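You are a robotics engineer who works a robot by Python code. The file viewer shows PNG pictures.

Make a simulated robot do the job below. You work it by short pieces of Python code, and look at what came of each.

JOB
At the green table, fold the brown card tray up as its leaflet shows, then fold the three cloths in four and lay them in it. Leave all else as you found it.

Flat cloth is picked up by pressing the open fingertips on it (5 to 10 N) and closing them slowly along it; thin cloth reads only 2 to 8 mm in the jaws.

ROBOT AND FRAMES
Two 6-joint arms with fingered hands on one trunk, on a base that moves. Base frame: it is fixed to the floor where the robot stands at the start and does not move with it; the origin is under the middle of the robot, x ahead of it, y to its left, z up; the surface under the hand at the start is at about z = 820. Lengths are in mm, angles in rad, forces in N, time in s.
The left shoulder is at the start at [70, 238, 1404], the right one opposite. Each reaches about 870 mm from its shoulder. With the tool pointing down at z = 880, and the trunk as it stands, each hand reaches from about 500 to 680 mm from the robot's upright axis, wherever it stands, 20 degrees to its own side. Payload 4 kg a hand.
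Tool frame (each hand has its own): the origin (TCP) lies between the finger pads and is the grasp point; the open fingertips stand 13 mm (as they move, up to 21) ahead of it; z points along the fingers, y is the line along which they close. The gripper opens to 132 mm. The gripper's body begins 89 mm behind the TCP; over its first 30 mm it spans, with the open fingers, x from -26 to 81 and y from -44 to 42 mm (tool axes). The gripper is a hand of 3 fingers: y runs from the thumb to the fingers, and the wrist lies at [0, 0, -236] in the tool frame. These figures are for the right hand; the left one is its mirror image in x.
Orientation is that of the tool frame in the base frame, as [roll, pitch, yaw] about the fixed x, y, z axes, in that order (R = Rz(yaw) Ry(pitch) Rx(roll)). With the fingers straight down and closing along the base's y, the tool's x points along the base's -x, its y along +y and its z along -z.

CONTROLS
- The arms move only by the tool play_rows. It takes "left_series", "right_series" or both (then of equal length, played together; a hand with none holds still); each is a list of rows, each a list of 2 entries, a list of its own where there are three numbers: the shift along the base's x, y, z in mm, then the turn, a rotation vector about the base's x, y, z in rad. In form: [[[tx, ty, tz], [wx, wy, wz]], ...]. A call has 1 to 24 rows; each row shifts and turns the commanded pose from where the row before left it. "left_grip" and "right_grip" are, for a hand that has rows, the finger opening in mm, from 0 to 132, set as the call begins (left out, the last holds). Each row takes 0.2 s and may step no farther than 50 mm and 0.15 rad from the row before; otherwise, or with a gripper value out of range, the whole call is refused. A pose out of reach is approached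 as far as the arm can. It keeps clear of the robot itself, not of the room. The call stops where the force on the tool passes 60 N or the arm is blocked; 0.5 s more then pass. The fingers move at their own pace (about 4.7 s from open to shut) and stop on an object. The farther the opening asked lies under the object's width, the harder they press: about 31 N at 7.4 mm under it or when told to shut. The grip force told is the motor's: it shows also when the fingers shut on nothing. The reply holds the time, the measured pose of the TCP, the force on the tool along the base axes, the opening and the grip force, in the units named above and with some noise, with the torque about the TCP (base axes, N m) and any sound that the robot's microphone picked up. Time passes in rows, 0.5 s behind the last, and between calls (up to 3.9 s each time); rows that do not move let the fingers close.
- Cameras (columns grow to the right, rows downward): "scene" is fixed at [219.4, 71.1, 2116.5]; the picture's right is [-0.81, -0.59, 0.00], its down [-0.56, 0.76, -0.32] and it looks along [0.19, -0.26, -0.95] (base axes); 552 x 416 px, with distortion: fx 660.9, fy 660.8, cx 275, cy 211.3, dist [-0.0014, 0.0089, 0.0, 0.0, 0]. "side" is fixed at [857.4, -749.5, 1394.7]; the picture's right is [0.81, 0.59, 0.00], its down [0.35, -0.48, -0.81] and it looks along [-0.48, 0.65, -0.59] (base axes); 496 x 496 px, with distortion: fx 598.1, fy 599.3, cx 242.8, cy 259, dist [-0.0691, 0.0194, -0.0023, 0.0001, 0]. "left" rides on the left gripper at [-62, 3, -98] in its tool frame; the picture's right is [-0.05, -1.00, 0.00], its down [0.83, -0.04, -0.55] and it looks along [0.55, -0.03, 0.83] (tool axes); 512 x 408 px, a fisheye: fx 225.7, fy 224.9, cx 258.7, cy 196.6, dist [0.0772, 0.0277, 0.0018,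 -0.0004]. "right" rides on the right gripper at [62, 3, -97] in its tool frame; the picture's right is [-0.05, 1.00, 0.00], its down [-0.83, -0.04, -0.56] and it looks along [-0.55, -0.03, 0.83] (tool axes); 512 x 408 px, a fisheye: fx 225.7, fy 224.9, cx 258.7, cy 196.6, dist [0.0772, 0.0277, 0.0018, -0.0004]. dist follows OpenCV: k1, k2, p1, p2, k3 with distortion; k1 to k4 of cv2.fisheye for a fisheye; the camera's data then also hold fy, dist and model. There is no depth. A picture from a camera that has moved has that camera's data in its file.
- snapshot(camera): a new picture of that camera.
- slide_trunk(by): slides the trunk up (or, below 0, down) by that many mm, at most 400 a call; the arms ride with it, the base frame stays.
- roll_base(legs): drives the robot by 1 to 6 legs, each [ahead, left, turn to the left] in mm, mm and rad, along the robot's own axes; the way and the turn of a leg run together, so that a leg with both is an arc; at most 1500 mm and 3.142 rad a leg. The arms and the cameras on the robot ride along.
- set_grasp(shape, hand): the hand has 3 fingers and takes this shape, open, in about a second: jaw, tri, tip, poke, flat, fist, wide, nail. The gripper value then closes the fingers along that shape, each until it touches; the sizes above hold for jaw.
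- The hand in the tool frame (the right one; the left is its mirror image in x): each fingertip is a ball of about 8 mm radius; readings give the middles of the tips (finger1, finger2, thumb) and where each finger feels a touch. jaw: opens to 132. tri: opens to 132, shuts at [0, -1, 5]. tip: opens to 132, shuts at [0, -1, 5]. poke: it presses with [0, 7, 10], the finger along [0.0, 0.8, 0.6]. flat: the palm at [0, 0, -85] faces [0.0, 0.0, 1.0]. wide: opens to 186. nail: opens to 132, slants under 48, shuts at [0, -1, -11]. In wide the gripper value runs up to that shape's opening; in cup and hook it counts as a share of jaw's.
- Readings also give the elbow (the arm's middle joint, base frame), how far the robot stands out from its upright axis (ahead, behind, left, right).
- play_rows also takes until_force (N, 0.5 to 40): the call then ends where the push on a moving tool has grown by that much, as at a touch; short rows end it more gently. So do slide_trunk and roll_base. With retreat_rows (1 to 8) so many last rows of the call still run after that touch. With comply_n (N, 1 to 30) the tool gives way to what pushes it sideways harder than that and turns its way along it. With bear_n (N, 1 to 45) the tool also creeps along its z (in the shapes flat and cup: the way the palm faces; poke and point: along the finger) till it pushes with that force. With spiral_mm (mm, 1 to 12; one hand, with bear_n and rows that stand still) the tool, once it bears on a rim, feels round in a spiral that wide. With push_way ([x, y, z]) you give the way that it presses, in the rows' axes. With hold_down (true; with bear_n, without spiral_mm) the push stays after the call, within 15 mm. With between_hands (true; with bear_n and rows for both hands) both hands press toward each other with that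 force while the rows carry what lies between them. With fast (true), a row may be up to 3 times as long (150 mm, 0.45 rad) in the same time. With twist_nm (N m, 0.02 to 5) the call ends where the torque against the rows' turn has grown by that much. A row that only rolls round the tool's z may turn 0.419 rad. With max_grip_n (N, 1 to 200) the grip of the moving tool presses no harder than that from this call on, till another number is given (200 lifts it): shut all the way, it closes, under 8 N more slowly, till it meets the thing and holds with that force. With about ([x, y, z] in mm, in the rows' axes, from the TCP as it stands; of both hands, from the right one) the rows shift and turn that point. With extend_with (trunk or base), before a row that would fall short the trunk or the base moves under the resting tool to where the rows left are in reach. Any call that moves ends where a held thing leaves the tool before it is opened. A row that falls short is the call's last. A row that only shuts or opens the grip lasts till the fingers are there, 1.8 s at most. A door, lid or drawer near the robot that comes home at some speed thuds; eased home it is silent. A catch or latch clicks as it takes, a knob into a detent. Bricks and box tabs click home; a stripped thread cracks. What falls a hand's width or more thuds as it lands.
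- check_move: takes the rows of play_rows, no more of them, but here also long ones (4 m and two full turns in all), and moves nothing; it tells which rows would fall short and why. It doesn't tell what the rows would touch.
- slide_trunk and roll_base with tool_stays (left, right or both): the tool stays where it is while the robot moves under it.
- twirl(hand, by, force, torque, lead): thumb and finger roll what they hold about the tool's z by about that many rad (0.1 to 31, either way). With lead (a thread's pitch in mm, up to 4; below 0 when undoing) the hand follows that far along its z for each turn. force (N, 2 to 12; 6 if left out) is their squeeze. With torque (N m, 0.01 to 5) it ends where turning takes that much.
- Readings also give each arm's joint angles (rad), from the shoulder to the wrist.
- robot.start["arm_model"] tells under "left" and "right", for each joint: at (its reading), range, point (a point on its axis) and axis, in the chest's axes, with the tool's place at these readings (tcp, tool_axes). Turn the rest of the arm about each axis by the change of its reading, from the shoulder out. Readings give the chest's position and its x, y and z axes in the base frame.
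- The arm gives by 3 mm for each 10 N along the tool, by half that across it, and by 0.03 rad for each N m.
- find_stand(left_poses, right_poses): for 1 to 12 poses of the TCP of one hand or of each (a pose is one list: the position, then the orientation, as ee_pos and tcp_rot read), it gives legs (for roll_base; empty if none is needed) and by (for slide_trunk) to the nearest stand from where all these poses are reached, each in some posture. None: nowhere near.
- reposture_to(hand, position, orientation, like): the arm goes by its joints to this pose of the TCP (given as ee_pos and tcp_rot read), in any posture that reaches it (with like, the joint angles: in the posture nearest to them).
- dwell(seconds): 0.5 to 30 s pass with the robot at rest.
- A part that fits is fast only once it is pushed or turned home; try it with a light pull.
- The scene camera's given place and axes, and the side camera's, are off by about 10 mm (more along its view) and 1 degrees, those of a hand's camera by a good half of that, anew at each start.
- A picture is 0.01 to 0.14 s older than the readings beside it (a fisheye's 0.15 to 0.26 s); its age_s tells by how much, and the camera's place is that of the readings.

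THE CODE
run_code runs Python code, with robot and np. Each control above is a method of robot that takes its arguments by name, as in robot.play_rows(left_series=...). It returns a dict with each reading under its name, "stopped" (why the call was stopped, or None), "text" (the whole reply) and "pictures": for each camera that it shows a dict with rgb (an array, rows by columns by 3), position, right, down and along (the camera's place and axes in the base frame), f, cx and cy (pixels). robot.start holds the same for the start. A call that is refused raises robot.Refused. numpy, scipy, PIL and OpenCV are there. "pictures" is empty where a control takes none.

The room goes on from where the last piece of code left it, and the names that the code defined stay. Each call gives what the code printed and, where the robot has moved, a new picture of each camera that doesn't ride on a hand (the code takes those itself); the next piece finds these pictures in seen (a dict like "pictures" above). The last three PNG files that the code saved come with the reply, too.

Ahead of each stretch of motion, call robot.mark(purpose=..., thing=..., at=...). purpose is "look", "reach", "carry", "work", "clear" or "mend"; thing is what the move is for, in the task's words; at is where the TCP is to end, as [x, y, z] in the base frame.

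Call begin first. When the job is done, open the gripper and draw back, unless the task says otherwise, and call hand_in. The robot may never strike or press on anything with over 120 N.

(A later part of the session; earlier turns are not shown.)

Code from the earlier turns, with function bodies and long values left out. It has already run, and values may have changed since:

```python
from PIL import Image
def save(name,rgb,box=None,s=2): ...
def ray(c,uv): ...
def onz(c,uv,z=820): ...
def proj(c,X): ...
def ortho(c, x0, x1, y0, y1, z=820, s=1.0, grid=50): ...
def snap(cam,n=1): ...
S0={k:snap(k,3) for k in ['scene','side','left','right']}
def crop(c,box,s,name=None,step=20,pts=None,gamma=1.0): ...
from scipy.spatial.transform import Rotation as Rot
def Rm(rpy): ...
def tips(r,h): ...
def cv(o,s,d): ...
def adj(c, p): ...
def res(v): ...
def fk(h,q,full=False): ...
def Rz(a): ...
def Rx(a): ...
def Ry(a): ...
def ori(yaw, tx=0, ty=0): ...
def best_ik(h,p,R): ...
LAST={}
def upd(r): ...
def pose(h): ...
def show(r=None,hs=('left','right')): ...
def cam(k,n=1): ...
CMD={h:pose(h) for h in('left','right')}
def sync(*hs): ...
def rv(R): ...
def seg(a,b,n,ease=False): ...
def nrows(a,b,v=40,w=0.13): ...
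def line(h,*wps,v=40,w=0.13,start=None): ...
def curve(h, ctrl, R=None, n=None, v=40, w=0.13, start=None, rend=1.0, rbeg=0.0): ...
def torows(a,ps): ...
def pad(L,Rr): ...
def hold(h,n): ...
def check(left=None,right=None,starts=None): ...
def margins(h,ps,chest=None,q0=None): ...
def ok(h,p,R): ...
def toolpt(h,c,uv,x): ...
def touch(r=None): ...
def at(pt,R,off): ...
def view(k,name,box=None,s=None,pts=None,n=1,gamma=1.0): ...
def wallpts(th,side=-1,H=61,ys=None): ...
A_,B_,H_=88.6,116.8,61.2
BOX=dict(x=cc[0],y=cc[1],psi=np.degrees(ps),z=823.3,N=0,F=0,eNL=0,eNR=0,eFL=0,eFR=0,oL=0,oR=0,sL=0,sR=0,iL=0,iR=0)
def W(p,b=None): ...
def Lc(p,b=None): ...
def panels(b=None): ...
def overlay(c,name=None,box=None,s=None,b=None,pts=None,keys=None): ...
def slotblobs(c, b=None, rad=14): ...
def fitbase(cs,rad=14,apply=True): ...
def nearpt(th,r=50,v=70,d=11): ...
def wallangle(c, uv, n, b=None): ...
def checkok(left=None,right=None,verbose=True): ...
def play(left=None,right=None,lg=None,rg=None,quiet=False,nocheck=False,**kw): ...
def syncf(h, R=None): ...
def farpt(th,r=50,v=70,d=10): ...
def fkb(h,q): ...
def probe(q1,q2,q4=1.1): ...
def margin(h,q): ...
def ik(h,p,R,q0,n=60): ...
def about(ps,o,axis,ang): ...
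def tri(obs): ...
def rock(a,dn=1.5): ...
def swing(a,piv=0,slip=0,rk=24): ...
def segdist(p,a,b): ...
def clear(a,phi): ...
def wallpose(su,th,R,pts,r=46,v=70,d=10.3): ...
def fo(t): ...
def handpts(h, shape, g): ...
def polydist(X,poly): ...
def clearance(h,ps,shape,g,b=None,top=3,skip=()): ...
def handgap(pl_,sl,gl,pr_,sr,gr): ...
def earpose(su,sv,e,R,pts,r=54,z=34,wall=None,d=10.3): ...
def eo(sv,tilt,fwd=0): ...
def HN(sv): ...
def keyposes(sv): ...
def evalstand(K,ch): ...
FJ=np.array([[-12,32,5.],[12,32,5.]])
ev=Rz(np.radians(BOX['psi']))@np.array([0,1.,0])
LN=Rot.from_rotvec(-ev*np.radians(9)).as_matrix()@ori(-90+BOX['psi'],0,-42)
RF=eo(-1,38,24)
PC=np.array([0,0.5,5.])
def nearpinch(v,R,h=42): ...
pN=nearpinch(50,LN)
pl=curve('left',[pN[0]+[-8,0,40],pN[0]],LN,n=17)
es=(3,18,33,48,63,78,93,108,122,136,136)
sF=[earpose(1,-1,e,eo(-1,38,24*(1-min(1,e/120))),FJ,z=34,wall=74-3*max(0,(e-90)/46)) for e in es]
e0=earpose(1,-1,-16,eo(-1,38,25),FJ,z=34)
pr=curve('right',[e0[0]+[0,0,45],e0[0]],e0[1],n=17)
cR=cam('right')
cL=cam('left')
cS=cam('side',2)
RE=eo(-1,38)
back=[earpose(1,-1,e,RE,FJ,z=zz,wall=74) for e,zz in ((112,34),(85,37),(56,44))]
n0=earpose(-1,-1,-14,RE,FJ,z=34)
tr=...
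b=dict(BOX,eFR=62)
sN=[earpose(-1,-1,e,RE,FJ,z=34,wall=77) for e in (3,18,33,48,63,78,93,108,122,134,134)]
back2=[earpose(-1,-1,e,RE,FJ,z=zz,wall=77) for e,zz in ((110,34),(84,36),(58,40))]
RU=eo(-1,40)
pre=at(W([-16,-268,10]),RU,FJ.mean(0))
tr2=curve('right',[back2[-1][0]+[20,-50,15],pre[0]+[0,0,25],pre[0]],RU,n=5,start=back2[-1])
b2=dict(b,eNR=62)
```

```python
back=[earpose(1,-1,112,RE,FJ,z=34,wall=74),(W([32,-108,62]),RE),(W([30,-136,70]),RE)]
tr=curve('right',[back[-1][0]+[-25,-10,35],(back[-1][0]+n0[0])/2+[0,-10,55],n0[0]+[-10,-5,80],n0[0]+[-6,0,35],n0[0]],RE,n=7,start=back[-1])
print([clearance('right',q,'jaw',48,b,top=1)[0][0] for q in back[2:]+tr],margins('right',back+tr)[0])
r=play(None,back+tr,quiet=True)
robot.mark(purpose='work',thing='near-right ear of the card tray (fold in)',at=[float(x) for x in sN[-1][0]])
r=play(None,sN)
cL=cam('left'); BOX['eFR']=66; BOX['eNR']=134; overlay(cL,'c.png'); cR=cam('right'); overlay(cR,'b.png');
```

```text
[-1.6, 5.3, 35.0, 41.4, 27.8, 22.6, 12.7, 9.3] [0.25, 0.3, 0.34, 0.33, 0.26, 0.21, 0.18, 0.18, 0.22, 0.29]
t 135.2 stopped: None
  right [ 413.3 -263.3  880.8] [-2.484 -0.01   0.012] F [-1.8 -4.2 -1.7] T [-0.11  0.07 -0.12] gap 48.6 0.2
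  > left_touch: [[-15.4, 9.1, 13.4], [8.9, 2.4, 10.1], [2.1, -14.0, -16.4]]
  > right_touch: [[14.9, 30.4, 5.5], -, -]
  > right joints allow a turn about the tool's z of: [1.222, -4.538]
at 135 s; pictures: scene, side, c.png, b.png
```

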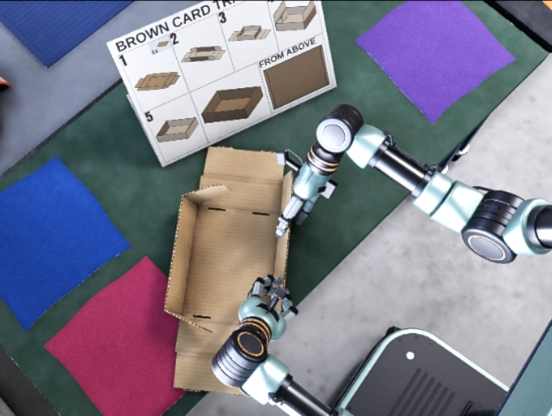

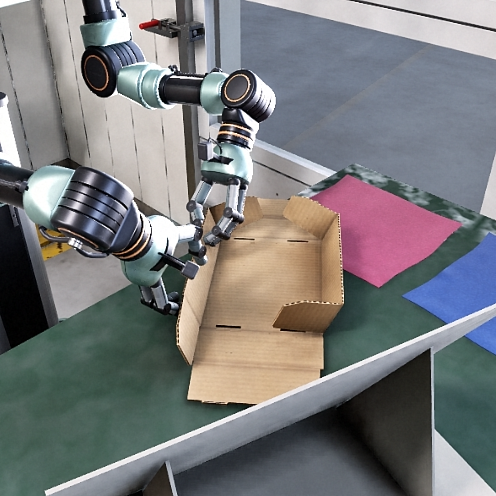

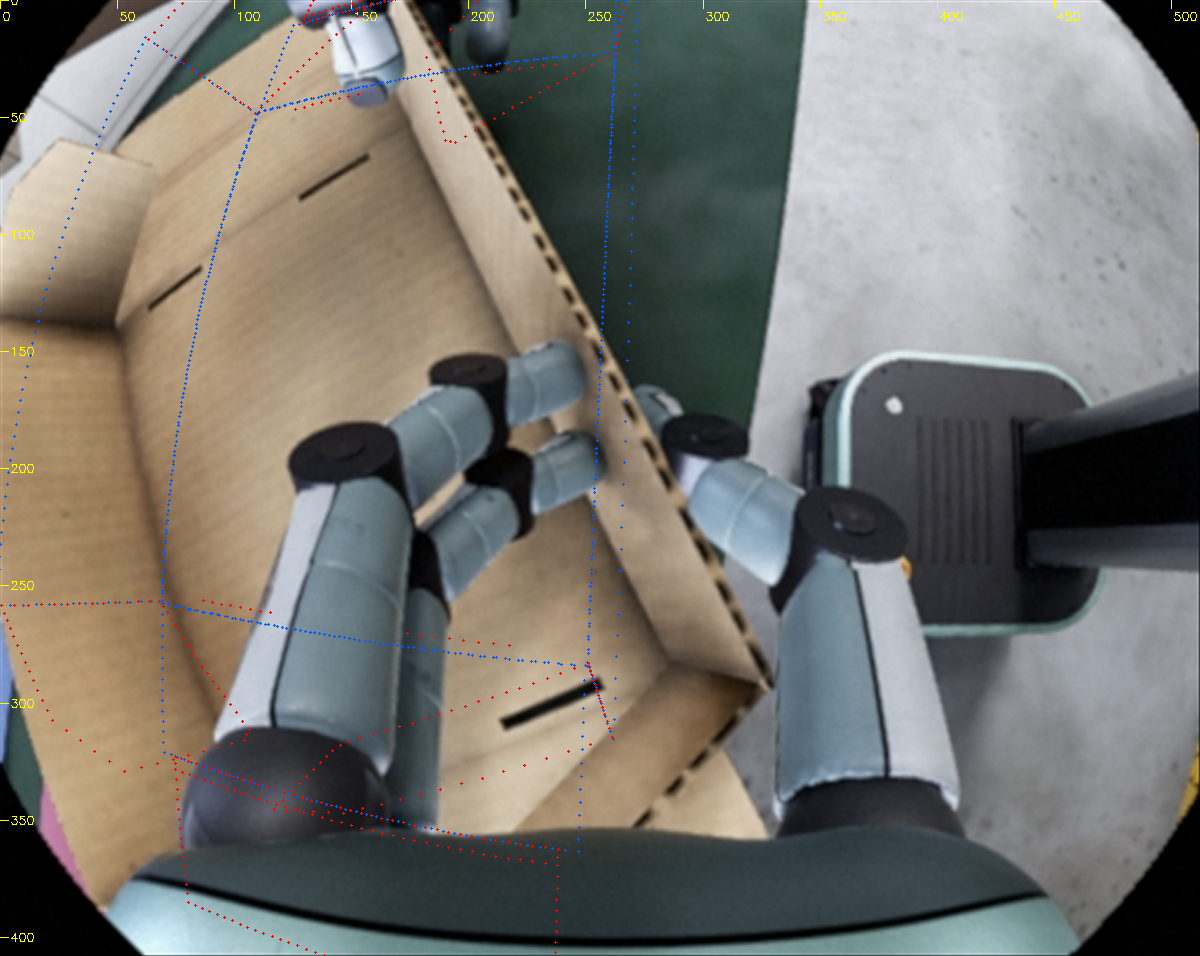

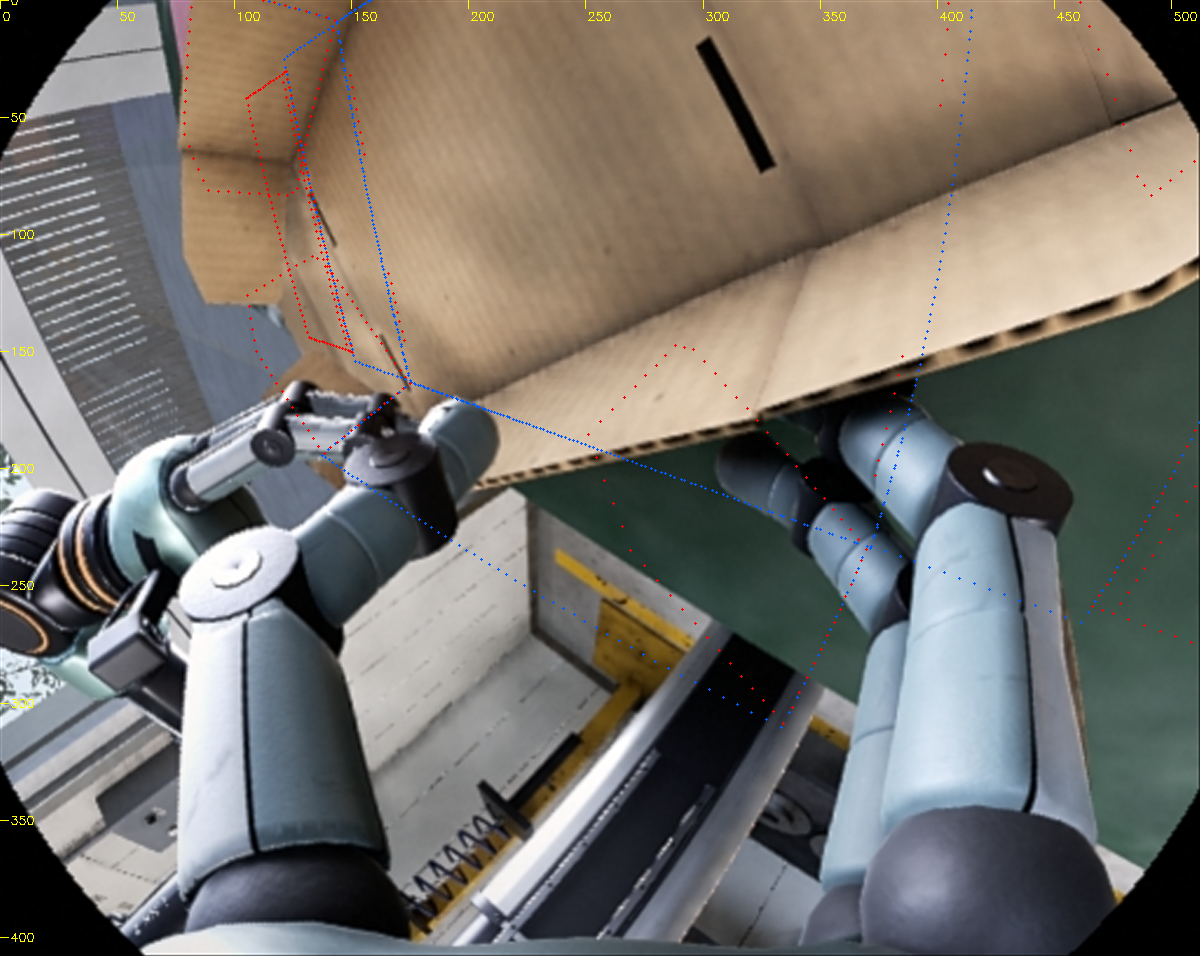

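```python
show()
cT=cam('scene',3); cS=cam('side',3)
sl=onz(cT,[(216.5,209),(260.5,213.5),(202,317)],823.3); print(sl)
d=sl[0]-sl[1]; BOX['psi']=np.degrees(np.arctan2(d[1],d[0])); c0=(sl[0]+sl[1])/2+Rz(np.radians(BOX['psi']))@np.array([0,112.3,0]); BOX['x'],BOX['y']=c0[:2]
fitbase([cT,cS,cL,cR],rad=6); BOX['eNR']=0; BOX['N']=80
overlay(cT,'a.png',(120,60,360,410)); overlay(cS,'b.png',(100,160,400,440))
d=np.abs(cT['rgb'].astype(int)-S0['scene']['rgb'].astype(int)).sum(2); Image.fromarray(np.clip(d*2,0,255).astype(np.uint8)).resize((1104,832)).save('c.png')
print(panels()['iR'],Lc(tips(LAST,'right')),Lc(tips(LAST,'left')))
```

```text
t 135.2 stopped: None
  left [ 351.5 -145.8  866.2] [2.943 0.719 1.468] F [2.2 4.2 3.5] T [ 0.03 -0.12  0.52] gap 0.1 9.1
  right [ 413.3 -263.3  880.8] [-2.484 -0.01   0.012] F [-1.8 -4.2 -1.7] T [-0.11  0.07 -0.12] gap 48.6 0.2
  > left_touch: [[-15.4, 9.1, 13.4], [8.9, 2.4, 10.1], [2.1, -14.0, -16.4]]
  > right_touch: [[14.9, 30.4, 5.5], -, -]
  > right joints allow a turn about the tool's z of: [1.222, -4.538]
[[ 560.895 -214.524  823.3  ]
 [ 481.461 -260.547  823.3  ]
 [ 447.081  -20.144  823.3  ]]
slot1L [ 45.5 111.8   0. ] slot-1R [ -45.3 -112.9    0. ] slot1R [  46.4 -112.9    0. ] slot-1L [-47.4 112.2   0. ] slot1L [ 45.5 114.3   0. ] slot-1R [ -46.6 -110.9    0. ] slot-1L [-46.5 109.3   0. ] slot-1R [ -47.4 -113.3    0. ] slot1R [  44.7 -114.6    0. ] slot-1R [ -48.3 -113.     0. ] 
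fit [ 464.442 -141.183   30.126] rms 1.170358300376794
[[ 487.715 -343.073  823.3  ]
 [ 519.586 -397.996  823.3  ]
 [ 660.049 -316.487  823.3  ]
 [ 628.178 -261.564  823.3  ]] [[-105.626 -106.081   32.182]
 [-126.286  -93.43    33.113]
 [ -91.35   -55.093   74.927]] [[ -96.135   36.028   48.167]
 [ -89.839   53.861   32.892]
 [-109.82    54.084   37.44 ]]
at 135 s; pictures: a.png, b.png, c.png
```

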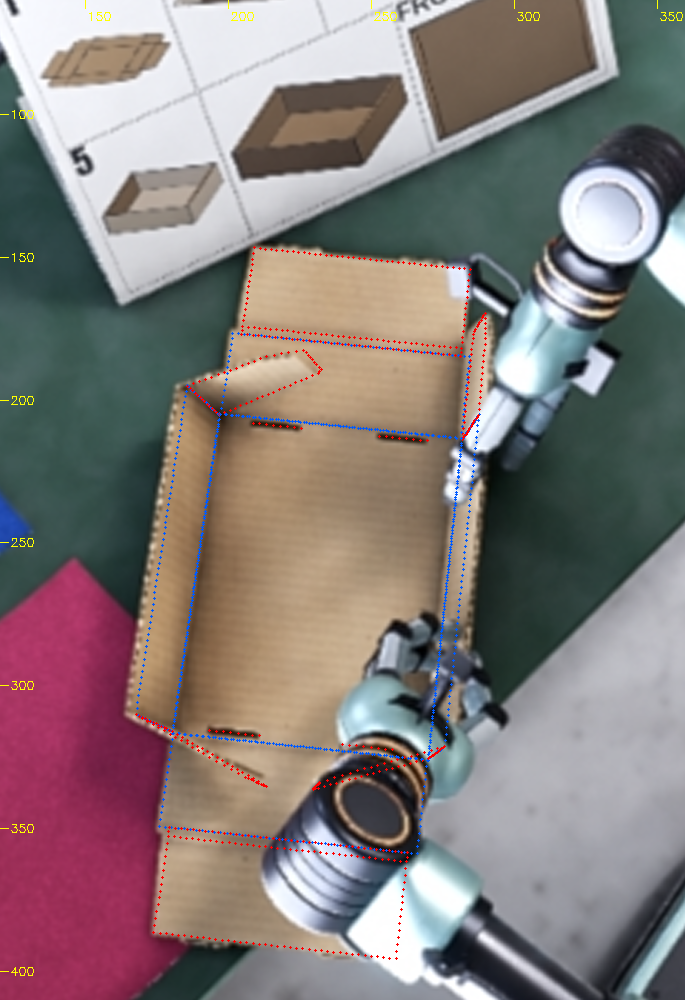

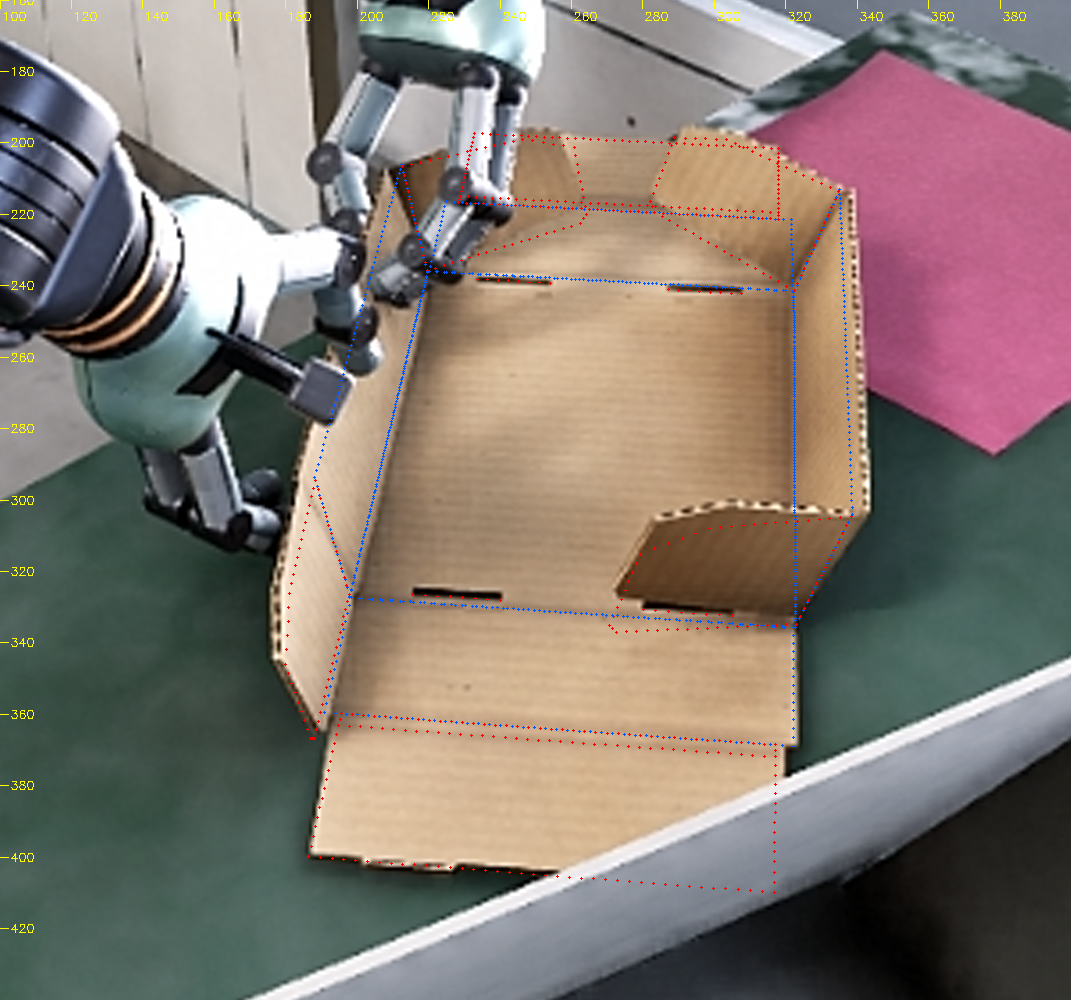

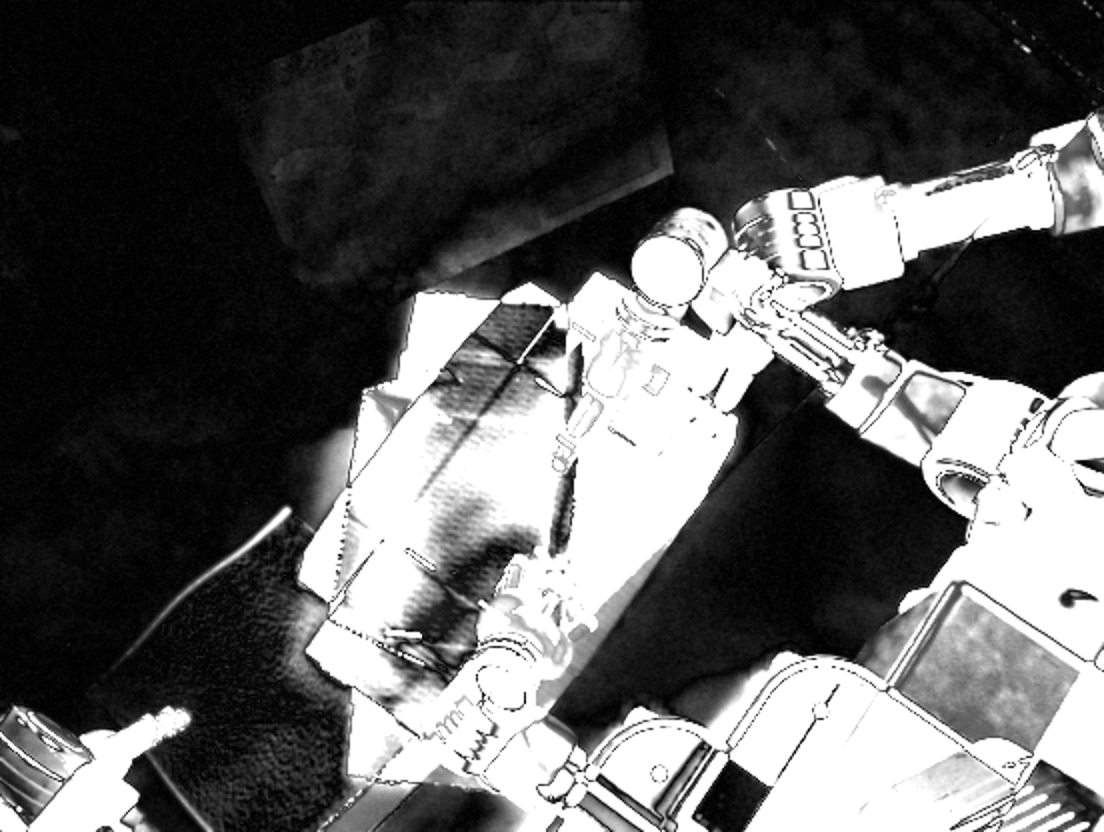

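```python
BOX['N']=78; BOX['F']=70; BOX['eFR']=74
RE2=ori(180+10,0,38)
n0=earpose(-1,-1,-16,RE2,FJ,z=34,r=56)
tr=curve('right',[CMD['right'][0]+[-16,-12,0],n0[0]],RE2,n=4)
print([clearance('right',q,'jaw',48,top=1)[0] for q in tr])
sN=[earpose(-1,-1,e,RE2,FJ,z=34,r=56,wall=78) for e in (0,15,30,45,60,75,90,105,120,133)]
print([clearance('right',q,'jaw',48,dict(BOX,eNR=e),top=2) for q,e in zip(sN,(0,15,30,45,60,75,90,105,120,133))],min(handgap(pose('left'),'jaw',3,q,'jaw',48) for q in sN))
print(margins('right',tr+sN)[0])
robot.mark(purpose='mend',thing='near-right ear of the card tray, after the tray swung in the pinch',at=[float(x) for x in sN[-1][0]])
r=play(None,tr); show(r,['left'])
keep=dict(BOX); cT=cam('scene',2); cS=cam('side',2); fitbase([cT,cS],rad=14); print(BOX)
```

```text
[(4.3, 'N', 'thd0'), (6.8, 'N', 'thd0'), (9.1, 'N', 'thd0'), (10.7, 'N', 'thd0')]
[[(1.1, 'eNR', 'f1d0'), (2.5, 'N', 'thd0')], [(1.0, 'eNR', 'f1d0'), (9.1, 'N', 'thd0')], [(0.8, 'eNR', 'f1d0'), (21.7, 'N', 'thd0')], [(0.7, 'eNR', 'f1d0'), (22.0, 'oR', 'f2d0')], [(0.5, 'eNR', 'f1d0'), (22.4, 'oR', 'f2d0')], [(0.4, 'eNR', 'f2d0'), (23.9, 'oR', 'f2d0')], [(0.3, 'eNR', 'f2d0'), (23.8, 'eFR', 'f1d0')], [(0.2, 'eNR', 'f2d0'), (24.5, 'base', 'f2d0')], [(0.2, 'eNR', 'f2d0'), (24.5, 'base', 'f2d0')], [(0.2, 'eNR', 'f2d0'), (22.8, 'N', 'f2p0')]] (85.2, 'f1m0', 'thd0')
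[0.15, 0.19, 0.24, 0.28, 0.28, 0.28, 0.27, 0.26, 0.25, 0.25, 0.23, 0.19, 0.16, 0.12]
t 136.6 stopped: None
  right [ 424.8 -326.4  879.7] [-2.485 -0.108  0.134] F [-0.6  0.1  0.2] T [-0.04 -0.01 -0.04] gap 47.7 0.0
  > left_touch: [[-12.1, 5.8, 8.9], [10.2, 1.2, 7.9], [1.2, -2.7, 1.8]]
  > right_touch: [[18.7, 29.1, 6.4], -, -]
  > right joints allow a turn about the tool's z of: [1.571, -4.363]
t 136.6 stopped: None
  left [ 349.9 -147.7  864.4] [2.95  0.723 1.457] F [ 0.7 -0.3 -0.1] T [-0.02  0.    0.1 ] gap 0.0 8.9
  > left_touch: [[-12.1, 5.8, 8.9], [10.2, 1.2, 7.9], [1.2, -2.7, 1.8]]
  > right_touch: [[18.7, 29.1, 6.4], -, -]
  > right joints allow a turn about the tool's z of: [1.571, -4.363]
slot1L [ 46.8 109.    0. ] slot-1R [ -60.8 -107.7    0. ] slot1R [  30.8 -114.6    0. ] slot-1L [-45.8 118.    0. ] slot1L [ 46.1 111.7   0. ] slot-1R [ -61.7 -107.8    0. ] 
fit [ 457.324 -143.74    26.13 ] rms 0.7761863092008394
{'x': np.float64(457.3235229437605), 'y': np.float64(-143.74017397378776), 'psi': np.float64(26.12987357830277), 'z': 823.3, 'N': 78, 'F': 70, 'eNL': 68, 'eNR': 0, 'eFL': 66, 'eFR': 74, 'oL': 0, 'oR': 0, 'sL': 0, 'sR': 0, 'iL': 0, 'iR': 0}
at 137 s; pictures: scene, side
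```

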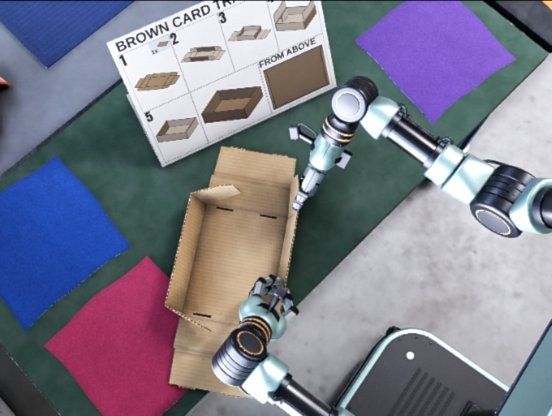

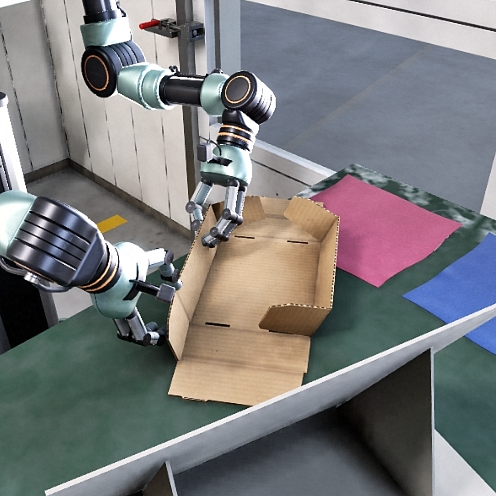

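```python
r=play([(CMD['left'][0]-[0,0,3],LN)]*2,None,max_grip_n=12)
BOX.update(x=461,y=-142.4,psi=28.2)
sN=[earpose(-1,-1,e,RE2,FJ,z=34,r=56,wall=78) for e in (0,15,30,45,60,75,90)]
r=play(None,sN); show(r,['left'])
cT=cam('scene',2); cS=cam('side',2); fitbase([cT,cS],rad=10); BOX['eNR']=90
cR=cam('right'); overlay(cR,'b.png'); overlay(cS,'a.png',(100,160,400,440));
```

```text
t 137.2 stopped: None
  left [ 350.5 -147.4  862.7] [2.946 0.722 1.456] F [ 0.6 -0.9  2.4] T [-0.03 -0.03  0.16] gap 0.0 12.2
  > left_touch: [[-12.7, 6.2, 9.5], [10.0, 0.7, 7.0], [1.3, -3.4, 1.5]]
  > right_touch: [[18.1, 29.7, 6.4], -, -]
  > left joints allow a turn about the tool's z of: [2.967, -2.967]
t 139.1 stopped: None
  right [ 491.9 -248.   881.9] [-2.485 -0.108  0.136] F [ 0.  -0.4  0.2] T [-0.05  0.01  0.  ] gap 48.2 0.1
  > left_touch: [[-12.4, 5.5, 8.8], [10.1, 1.6, 6.5], [1.1, -3.0, 1.9]]
  > right_touch: [-, [-13.3, 27.0, 8.8], -]
  > right joints allow a turn about the tool's z of: [1.571, -4.363]
t 139.1 stopped: None
  left [ 350.8 -146.9  862.5] [2.946 0.722 1.457] F [0.3 0.1 2.8] T [-0.03 -0.05  0.18] gap 0.0 11.8
  > left_touch: [[-12.4, 5.5, 8.8], [10.1, 1.6, 6.5], [1.1, -3.0, 1.9]]
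  > right_touch: [-, [-13.3, 27.0, 8.8], -]
  > right joints allow a turn about the tool's z of: [1.571, -4.363]
slot1L [ 49. 108.   0.] slot-1R [ -55.  -110.4    0. ] slot1R [  37.  -116.3    0. ] slot1L [ 48.2 110.4   0. ] 
fit [ 458.691 -144.732   25.215] rms 0.7530729111735575
at 139 s; pictures: scene, side, b.png, a.png
```

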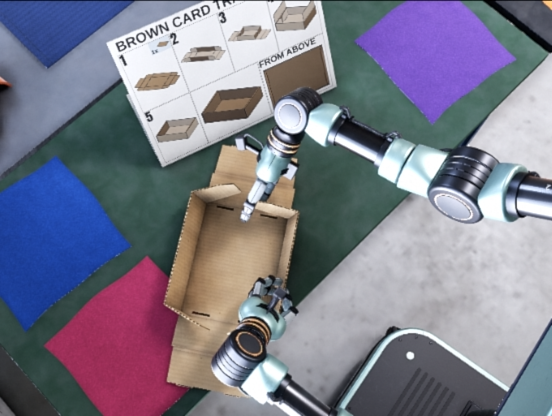

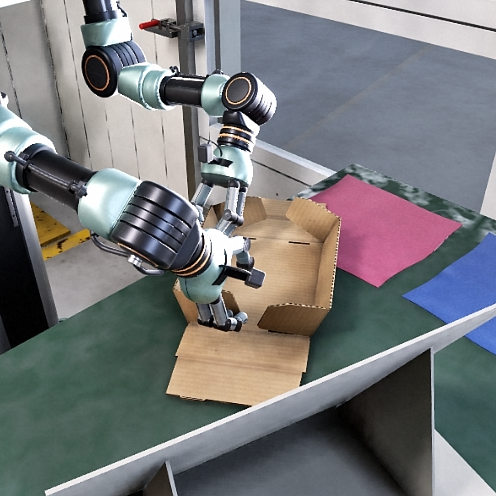

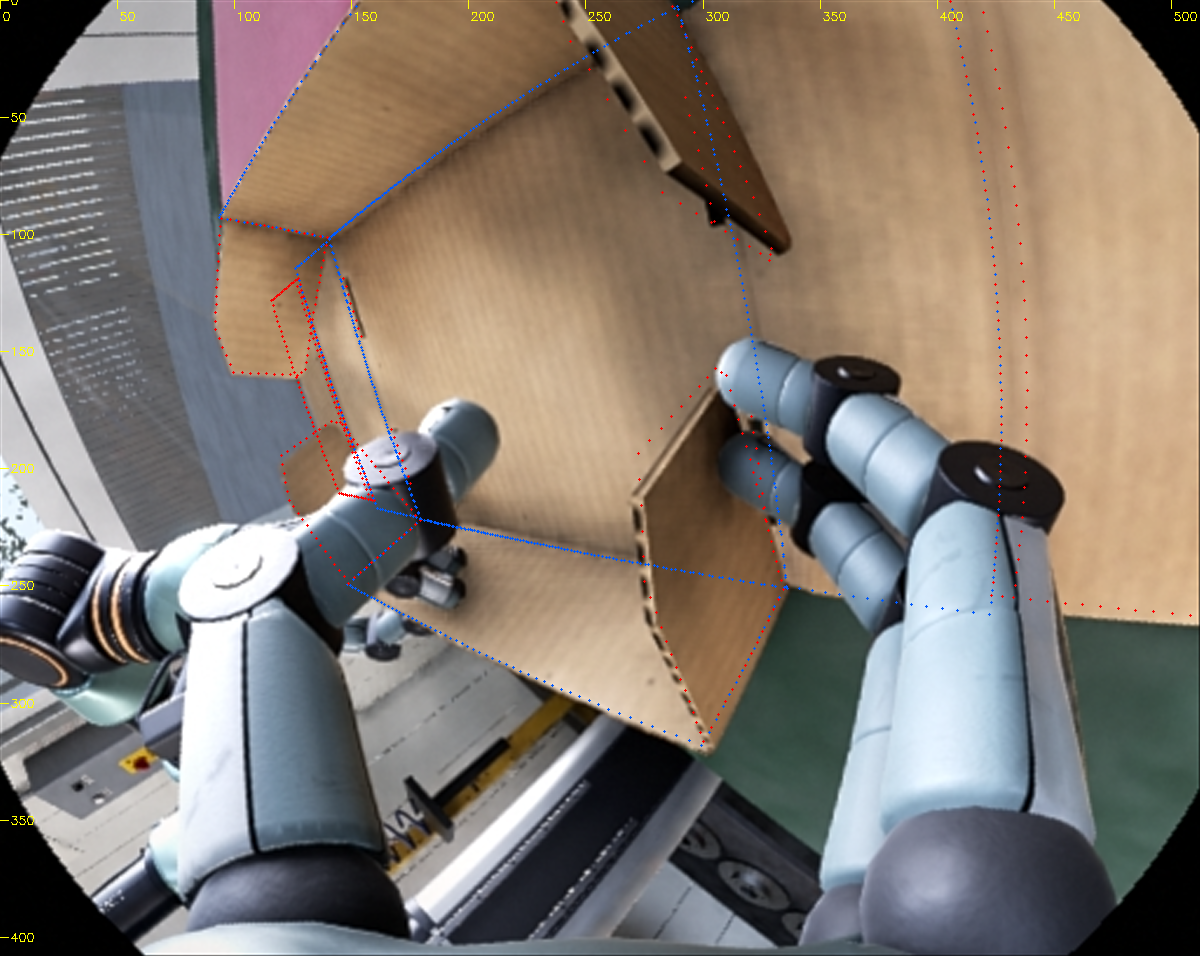

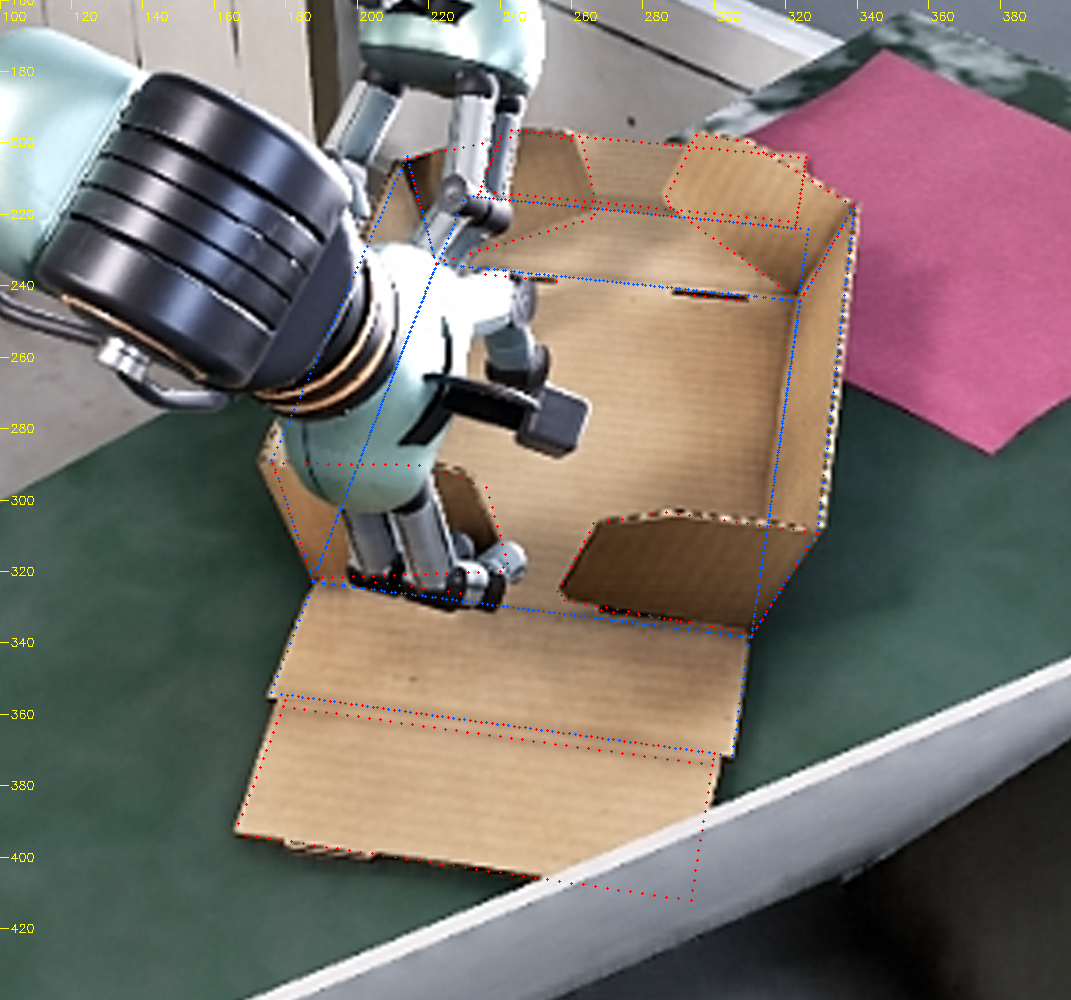

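```python
sN=[earpose(-1,-1,e,RE2,FJ,z=34,r=56,wall=78) for e in (105,120,134,134)]
r=play(None,sN)
cT=cam('scene',2); cS=cam('side',2); fitbase([cT,cS],rad=12); BOX['eNR']=130
cR=cam('right'); overlay(cR,'b.png'); overlay(cS,'a.png',(100,160,400,440));
```

```text
t 140.1 stopped: None
  right [ 457.2 -216.7  882.6] [-2.487 -0.11   0.134] F [ 0.3 -0.2  0. ] T [-0.04 -0.02 -0.01] gap 47.9 0.0
  > left_touch: [[-12.1, 4.3, 8.1], [11.9, 1.2, 7.4], [0.9, -3.2, 1.4]]
  > right_touch: [-, [-16.2, 32.5, 13.8], -]
  > right joints allow a turn about the tool's z of: [1.396, -4.363]
slot1L [ 49.5 107.6   0. ] slot1R [  42.2 -117.1    0. ] slot1L [ 47.6 110.    0. ] slot-1R [ -51.3 -112.7    0. ] slot1R [  40.7 -115.3    0. ] 
fit [ 458.535 -147.142   23.268] rms 0.9027580754948544
at 140 s; pictures: scene, side, b.png, a.png
```

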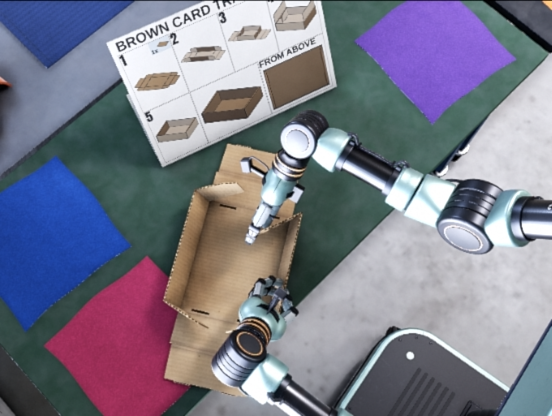

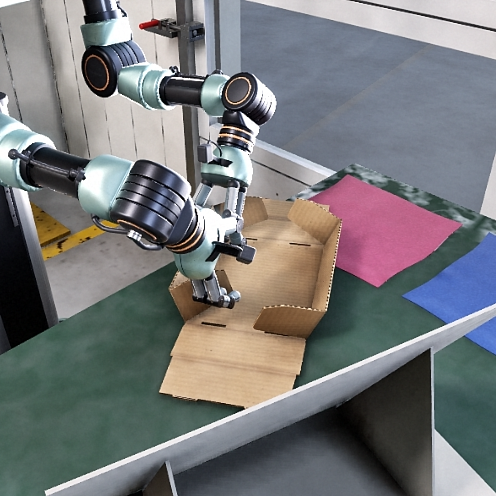

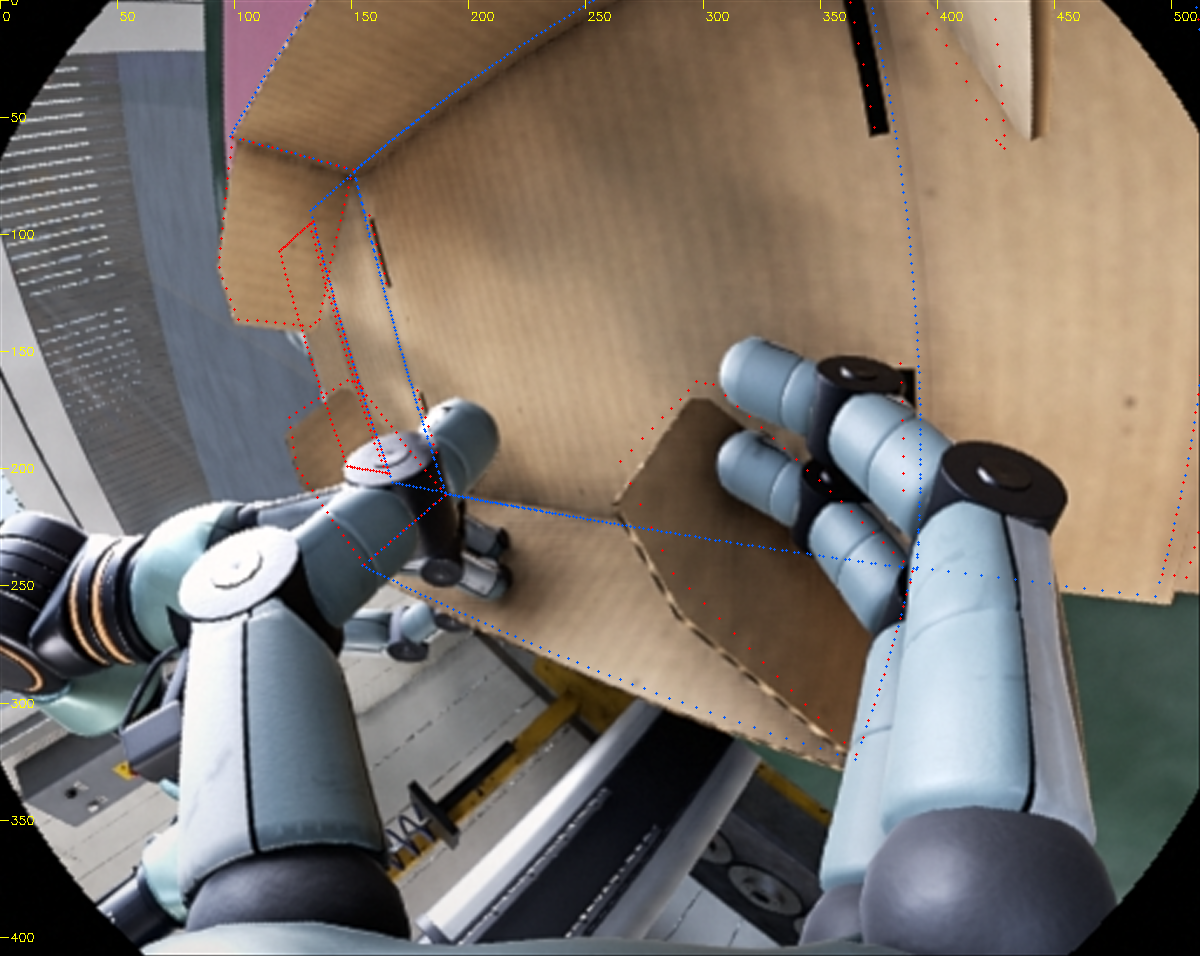

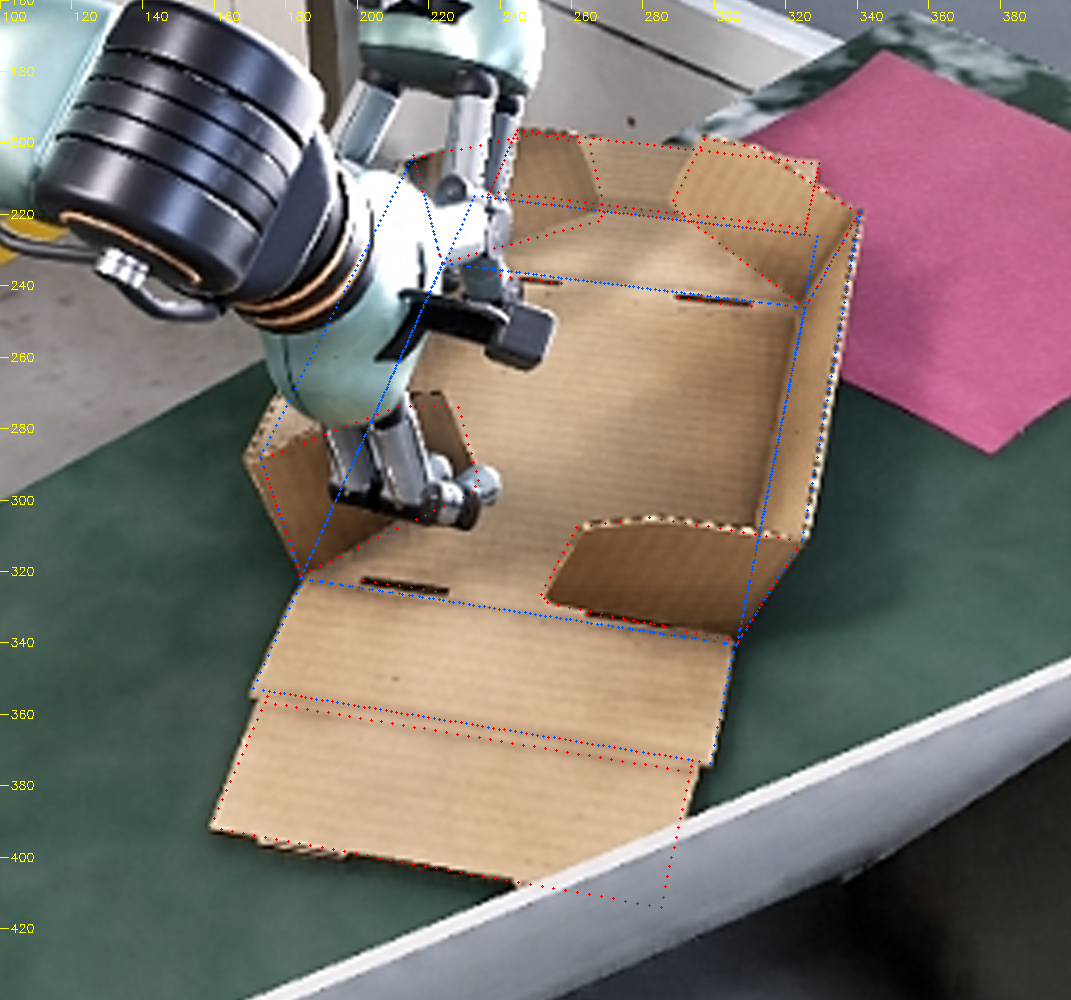

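```python
print(BOX)
print(CMD)
show(LAST)
```

```text
{'x': np.float64(458.5353132848094), 'y': np.float64(-147.14227011429116), 'psi': np.float64(23.26832413301916), 'z': 823.3, 'N': 78, 'F': 70, 'eNL': 68, 'eNR': 130, 'eFL': 66, 'eFR': 74, 'oL': 0, 'oR': 0, 'sL': 0, 'sR': 0, 'iL': 0, 'iR': 0}
{'left': (array([ 350.928, -147.029,  860.33 ]), array([[ 0.088,  0.989,  0.116],
       [ 0.745,  0.012, -0.667],
       [-0.661,  0.145, -0.736]])), 'right': (array([ 457.547, -217.459,  881.925]), array([[ 0.985,  0.174,  0.   ],
       [ 0.137, -0.776,  0.616],
       [ 0.107, -0.606, -0.788]]))}
t 140.1 stopped: None
  left [ 349.9 -146.6  862.1] [2.948 0.721 1.456] F [-1.   1.   3.3] T [ 0.04 -0.05  0.13] gap 0.3 12.5
  right [ 457.2 -216.7  882.6] [-2.487 -0.11   0.134] F [ 0.3 -0.2  0. ] T [-0.04 -0.02 -0.01] gap 47.9 0.0
  > left_touch: [[-12.1, 4.3, 8.1], [11.9, 1.2, 7.4], [0.9, -3.2, 1.4]]
  > right_touch: [-, [-16.2, 32.5, 13.8], -]
  > right joints allow a turn about the tool's z of: [1.396, -4.363]
at 140 s; pictures: none, as the robot has not moved
```

```python
cs=cam('scene',3); cd=cam('side',3); cr=cam('right',2); cl=cam('left',2)
from PIL import Image
overlay(cs,'a_scene.png')
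overlay(cd,'a_side.png')
im=np.concatenate([cl['rgb'],cr['rgb']],axis=1)
Image.fromarray(im.astype(np.uint8)).resize((im.shape[1]*3//2,im.shape[0]*3//2)).save('a_hands.png')
```

```text
at 140 s; pictures: a_scene.png, a_side.png, a_hands.png
```

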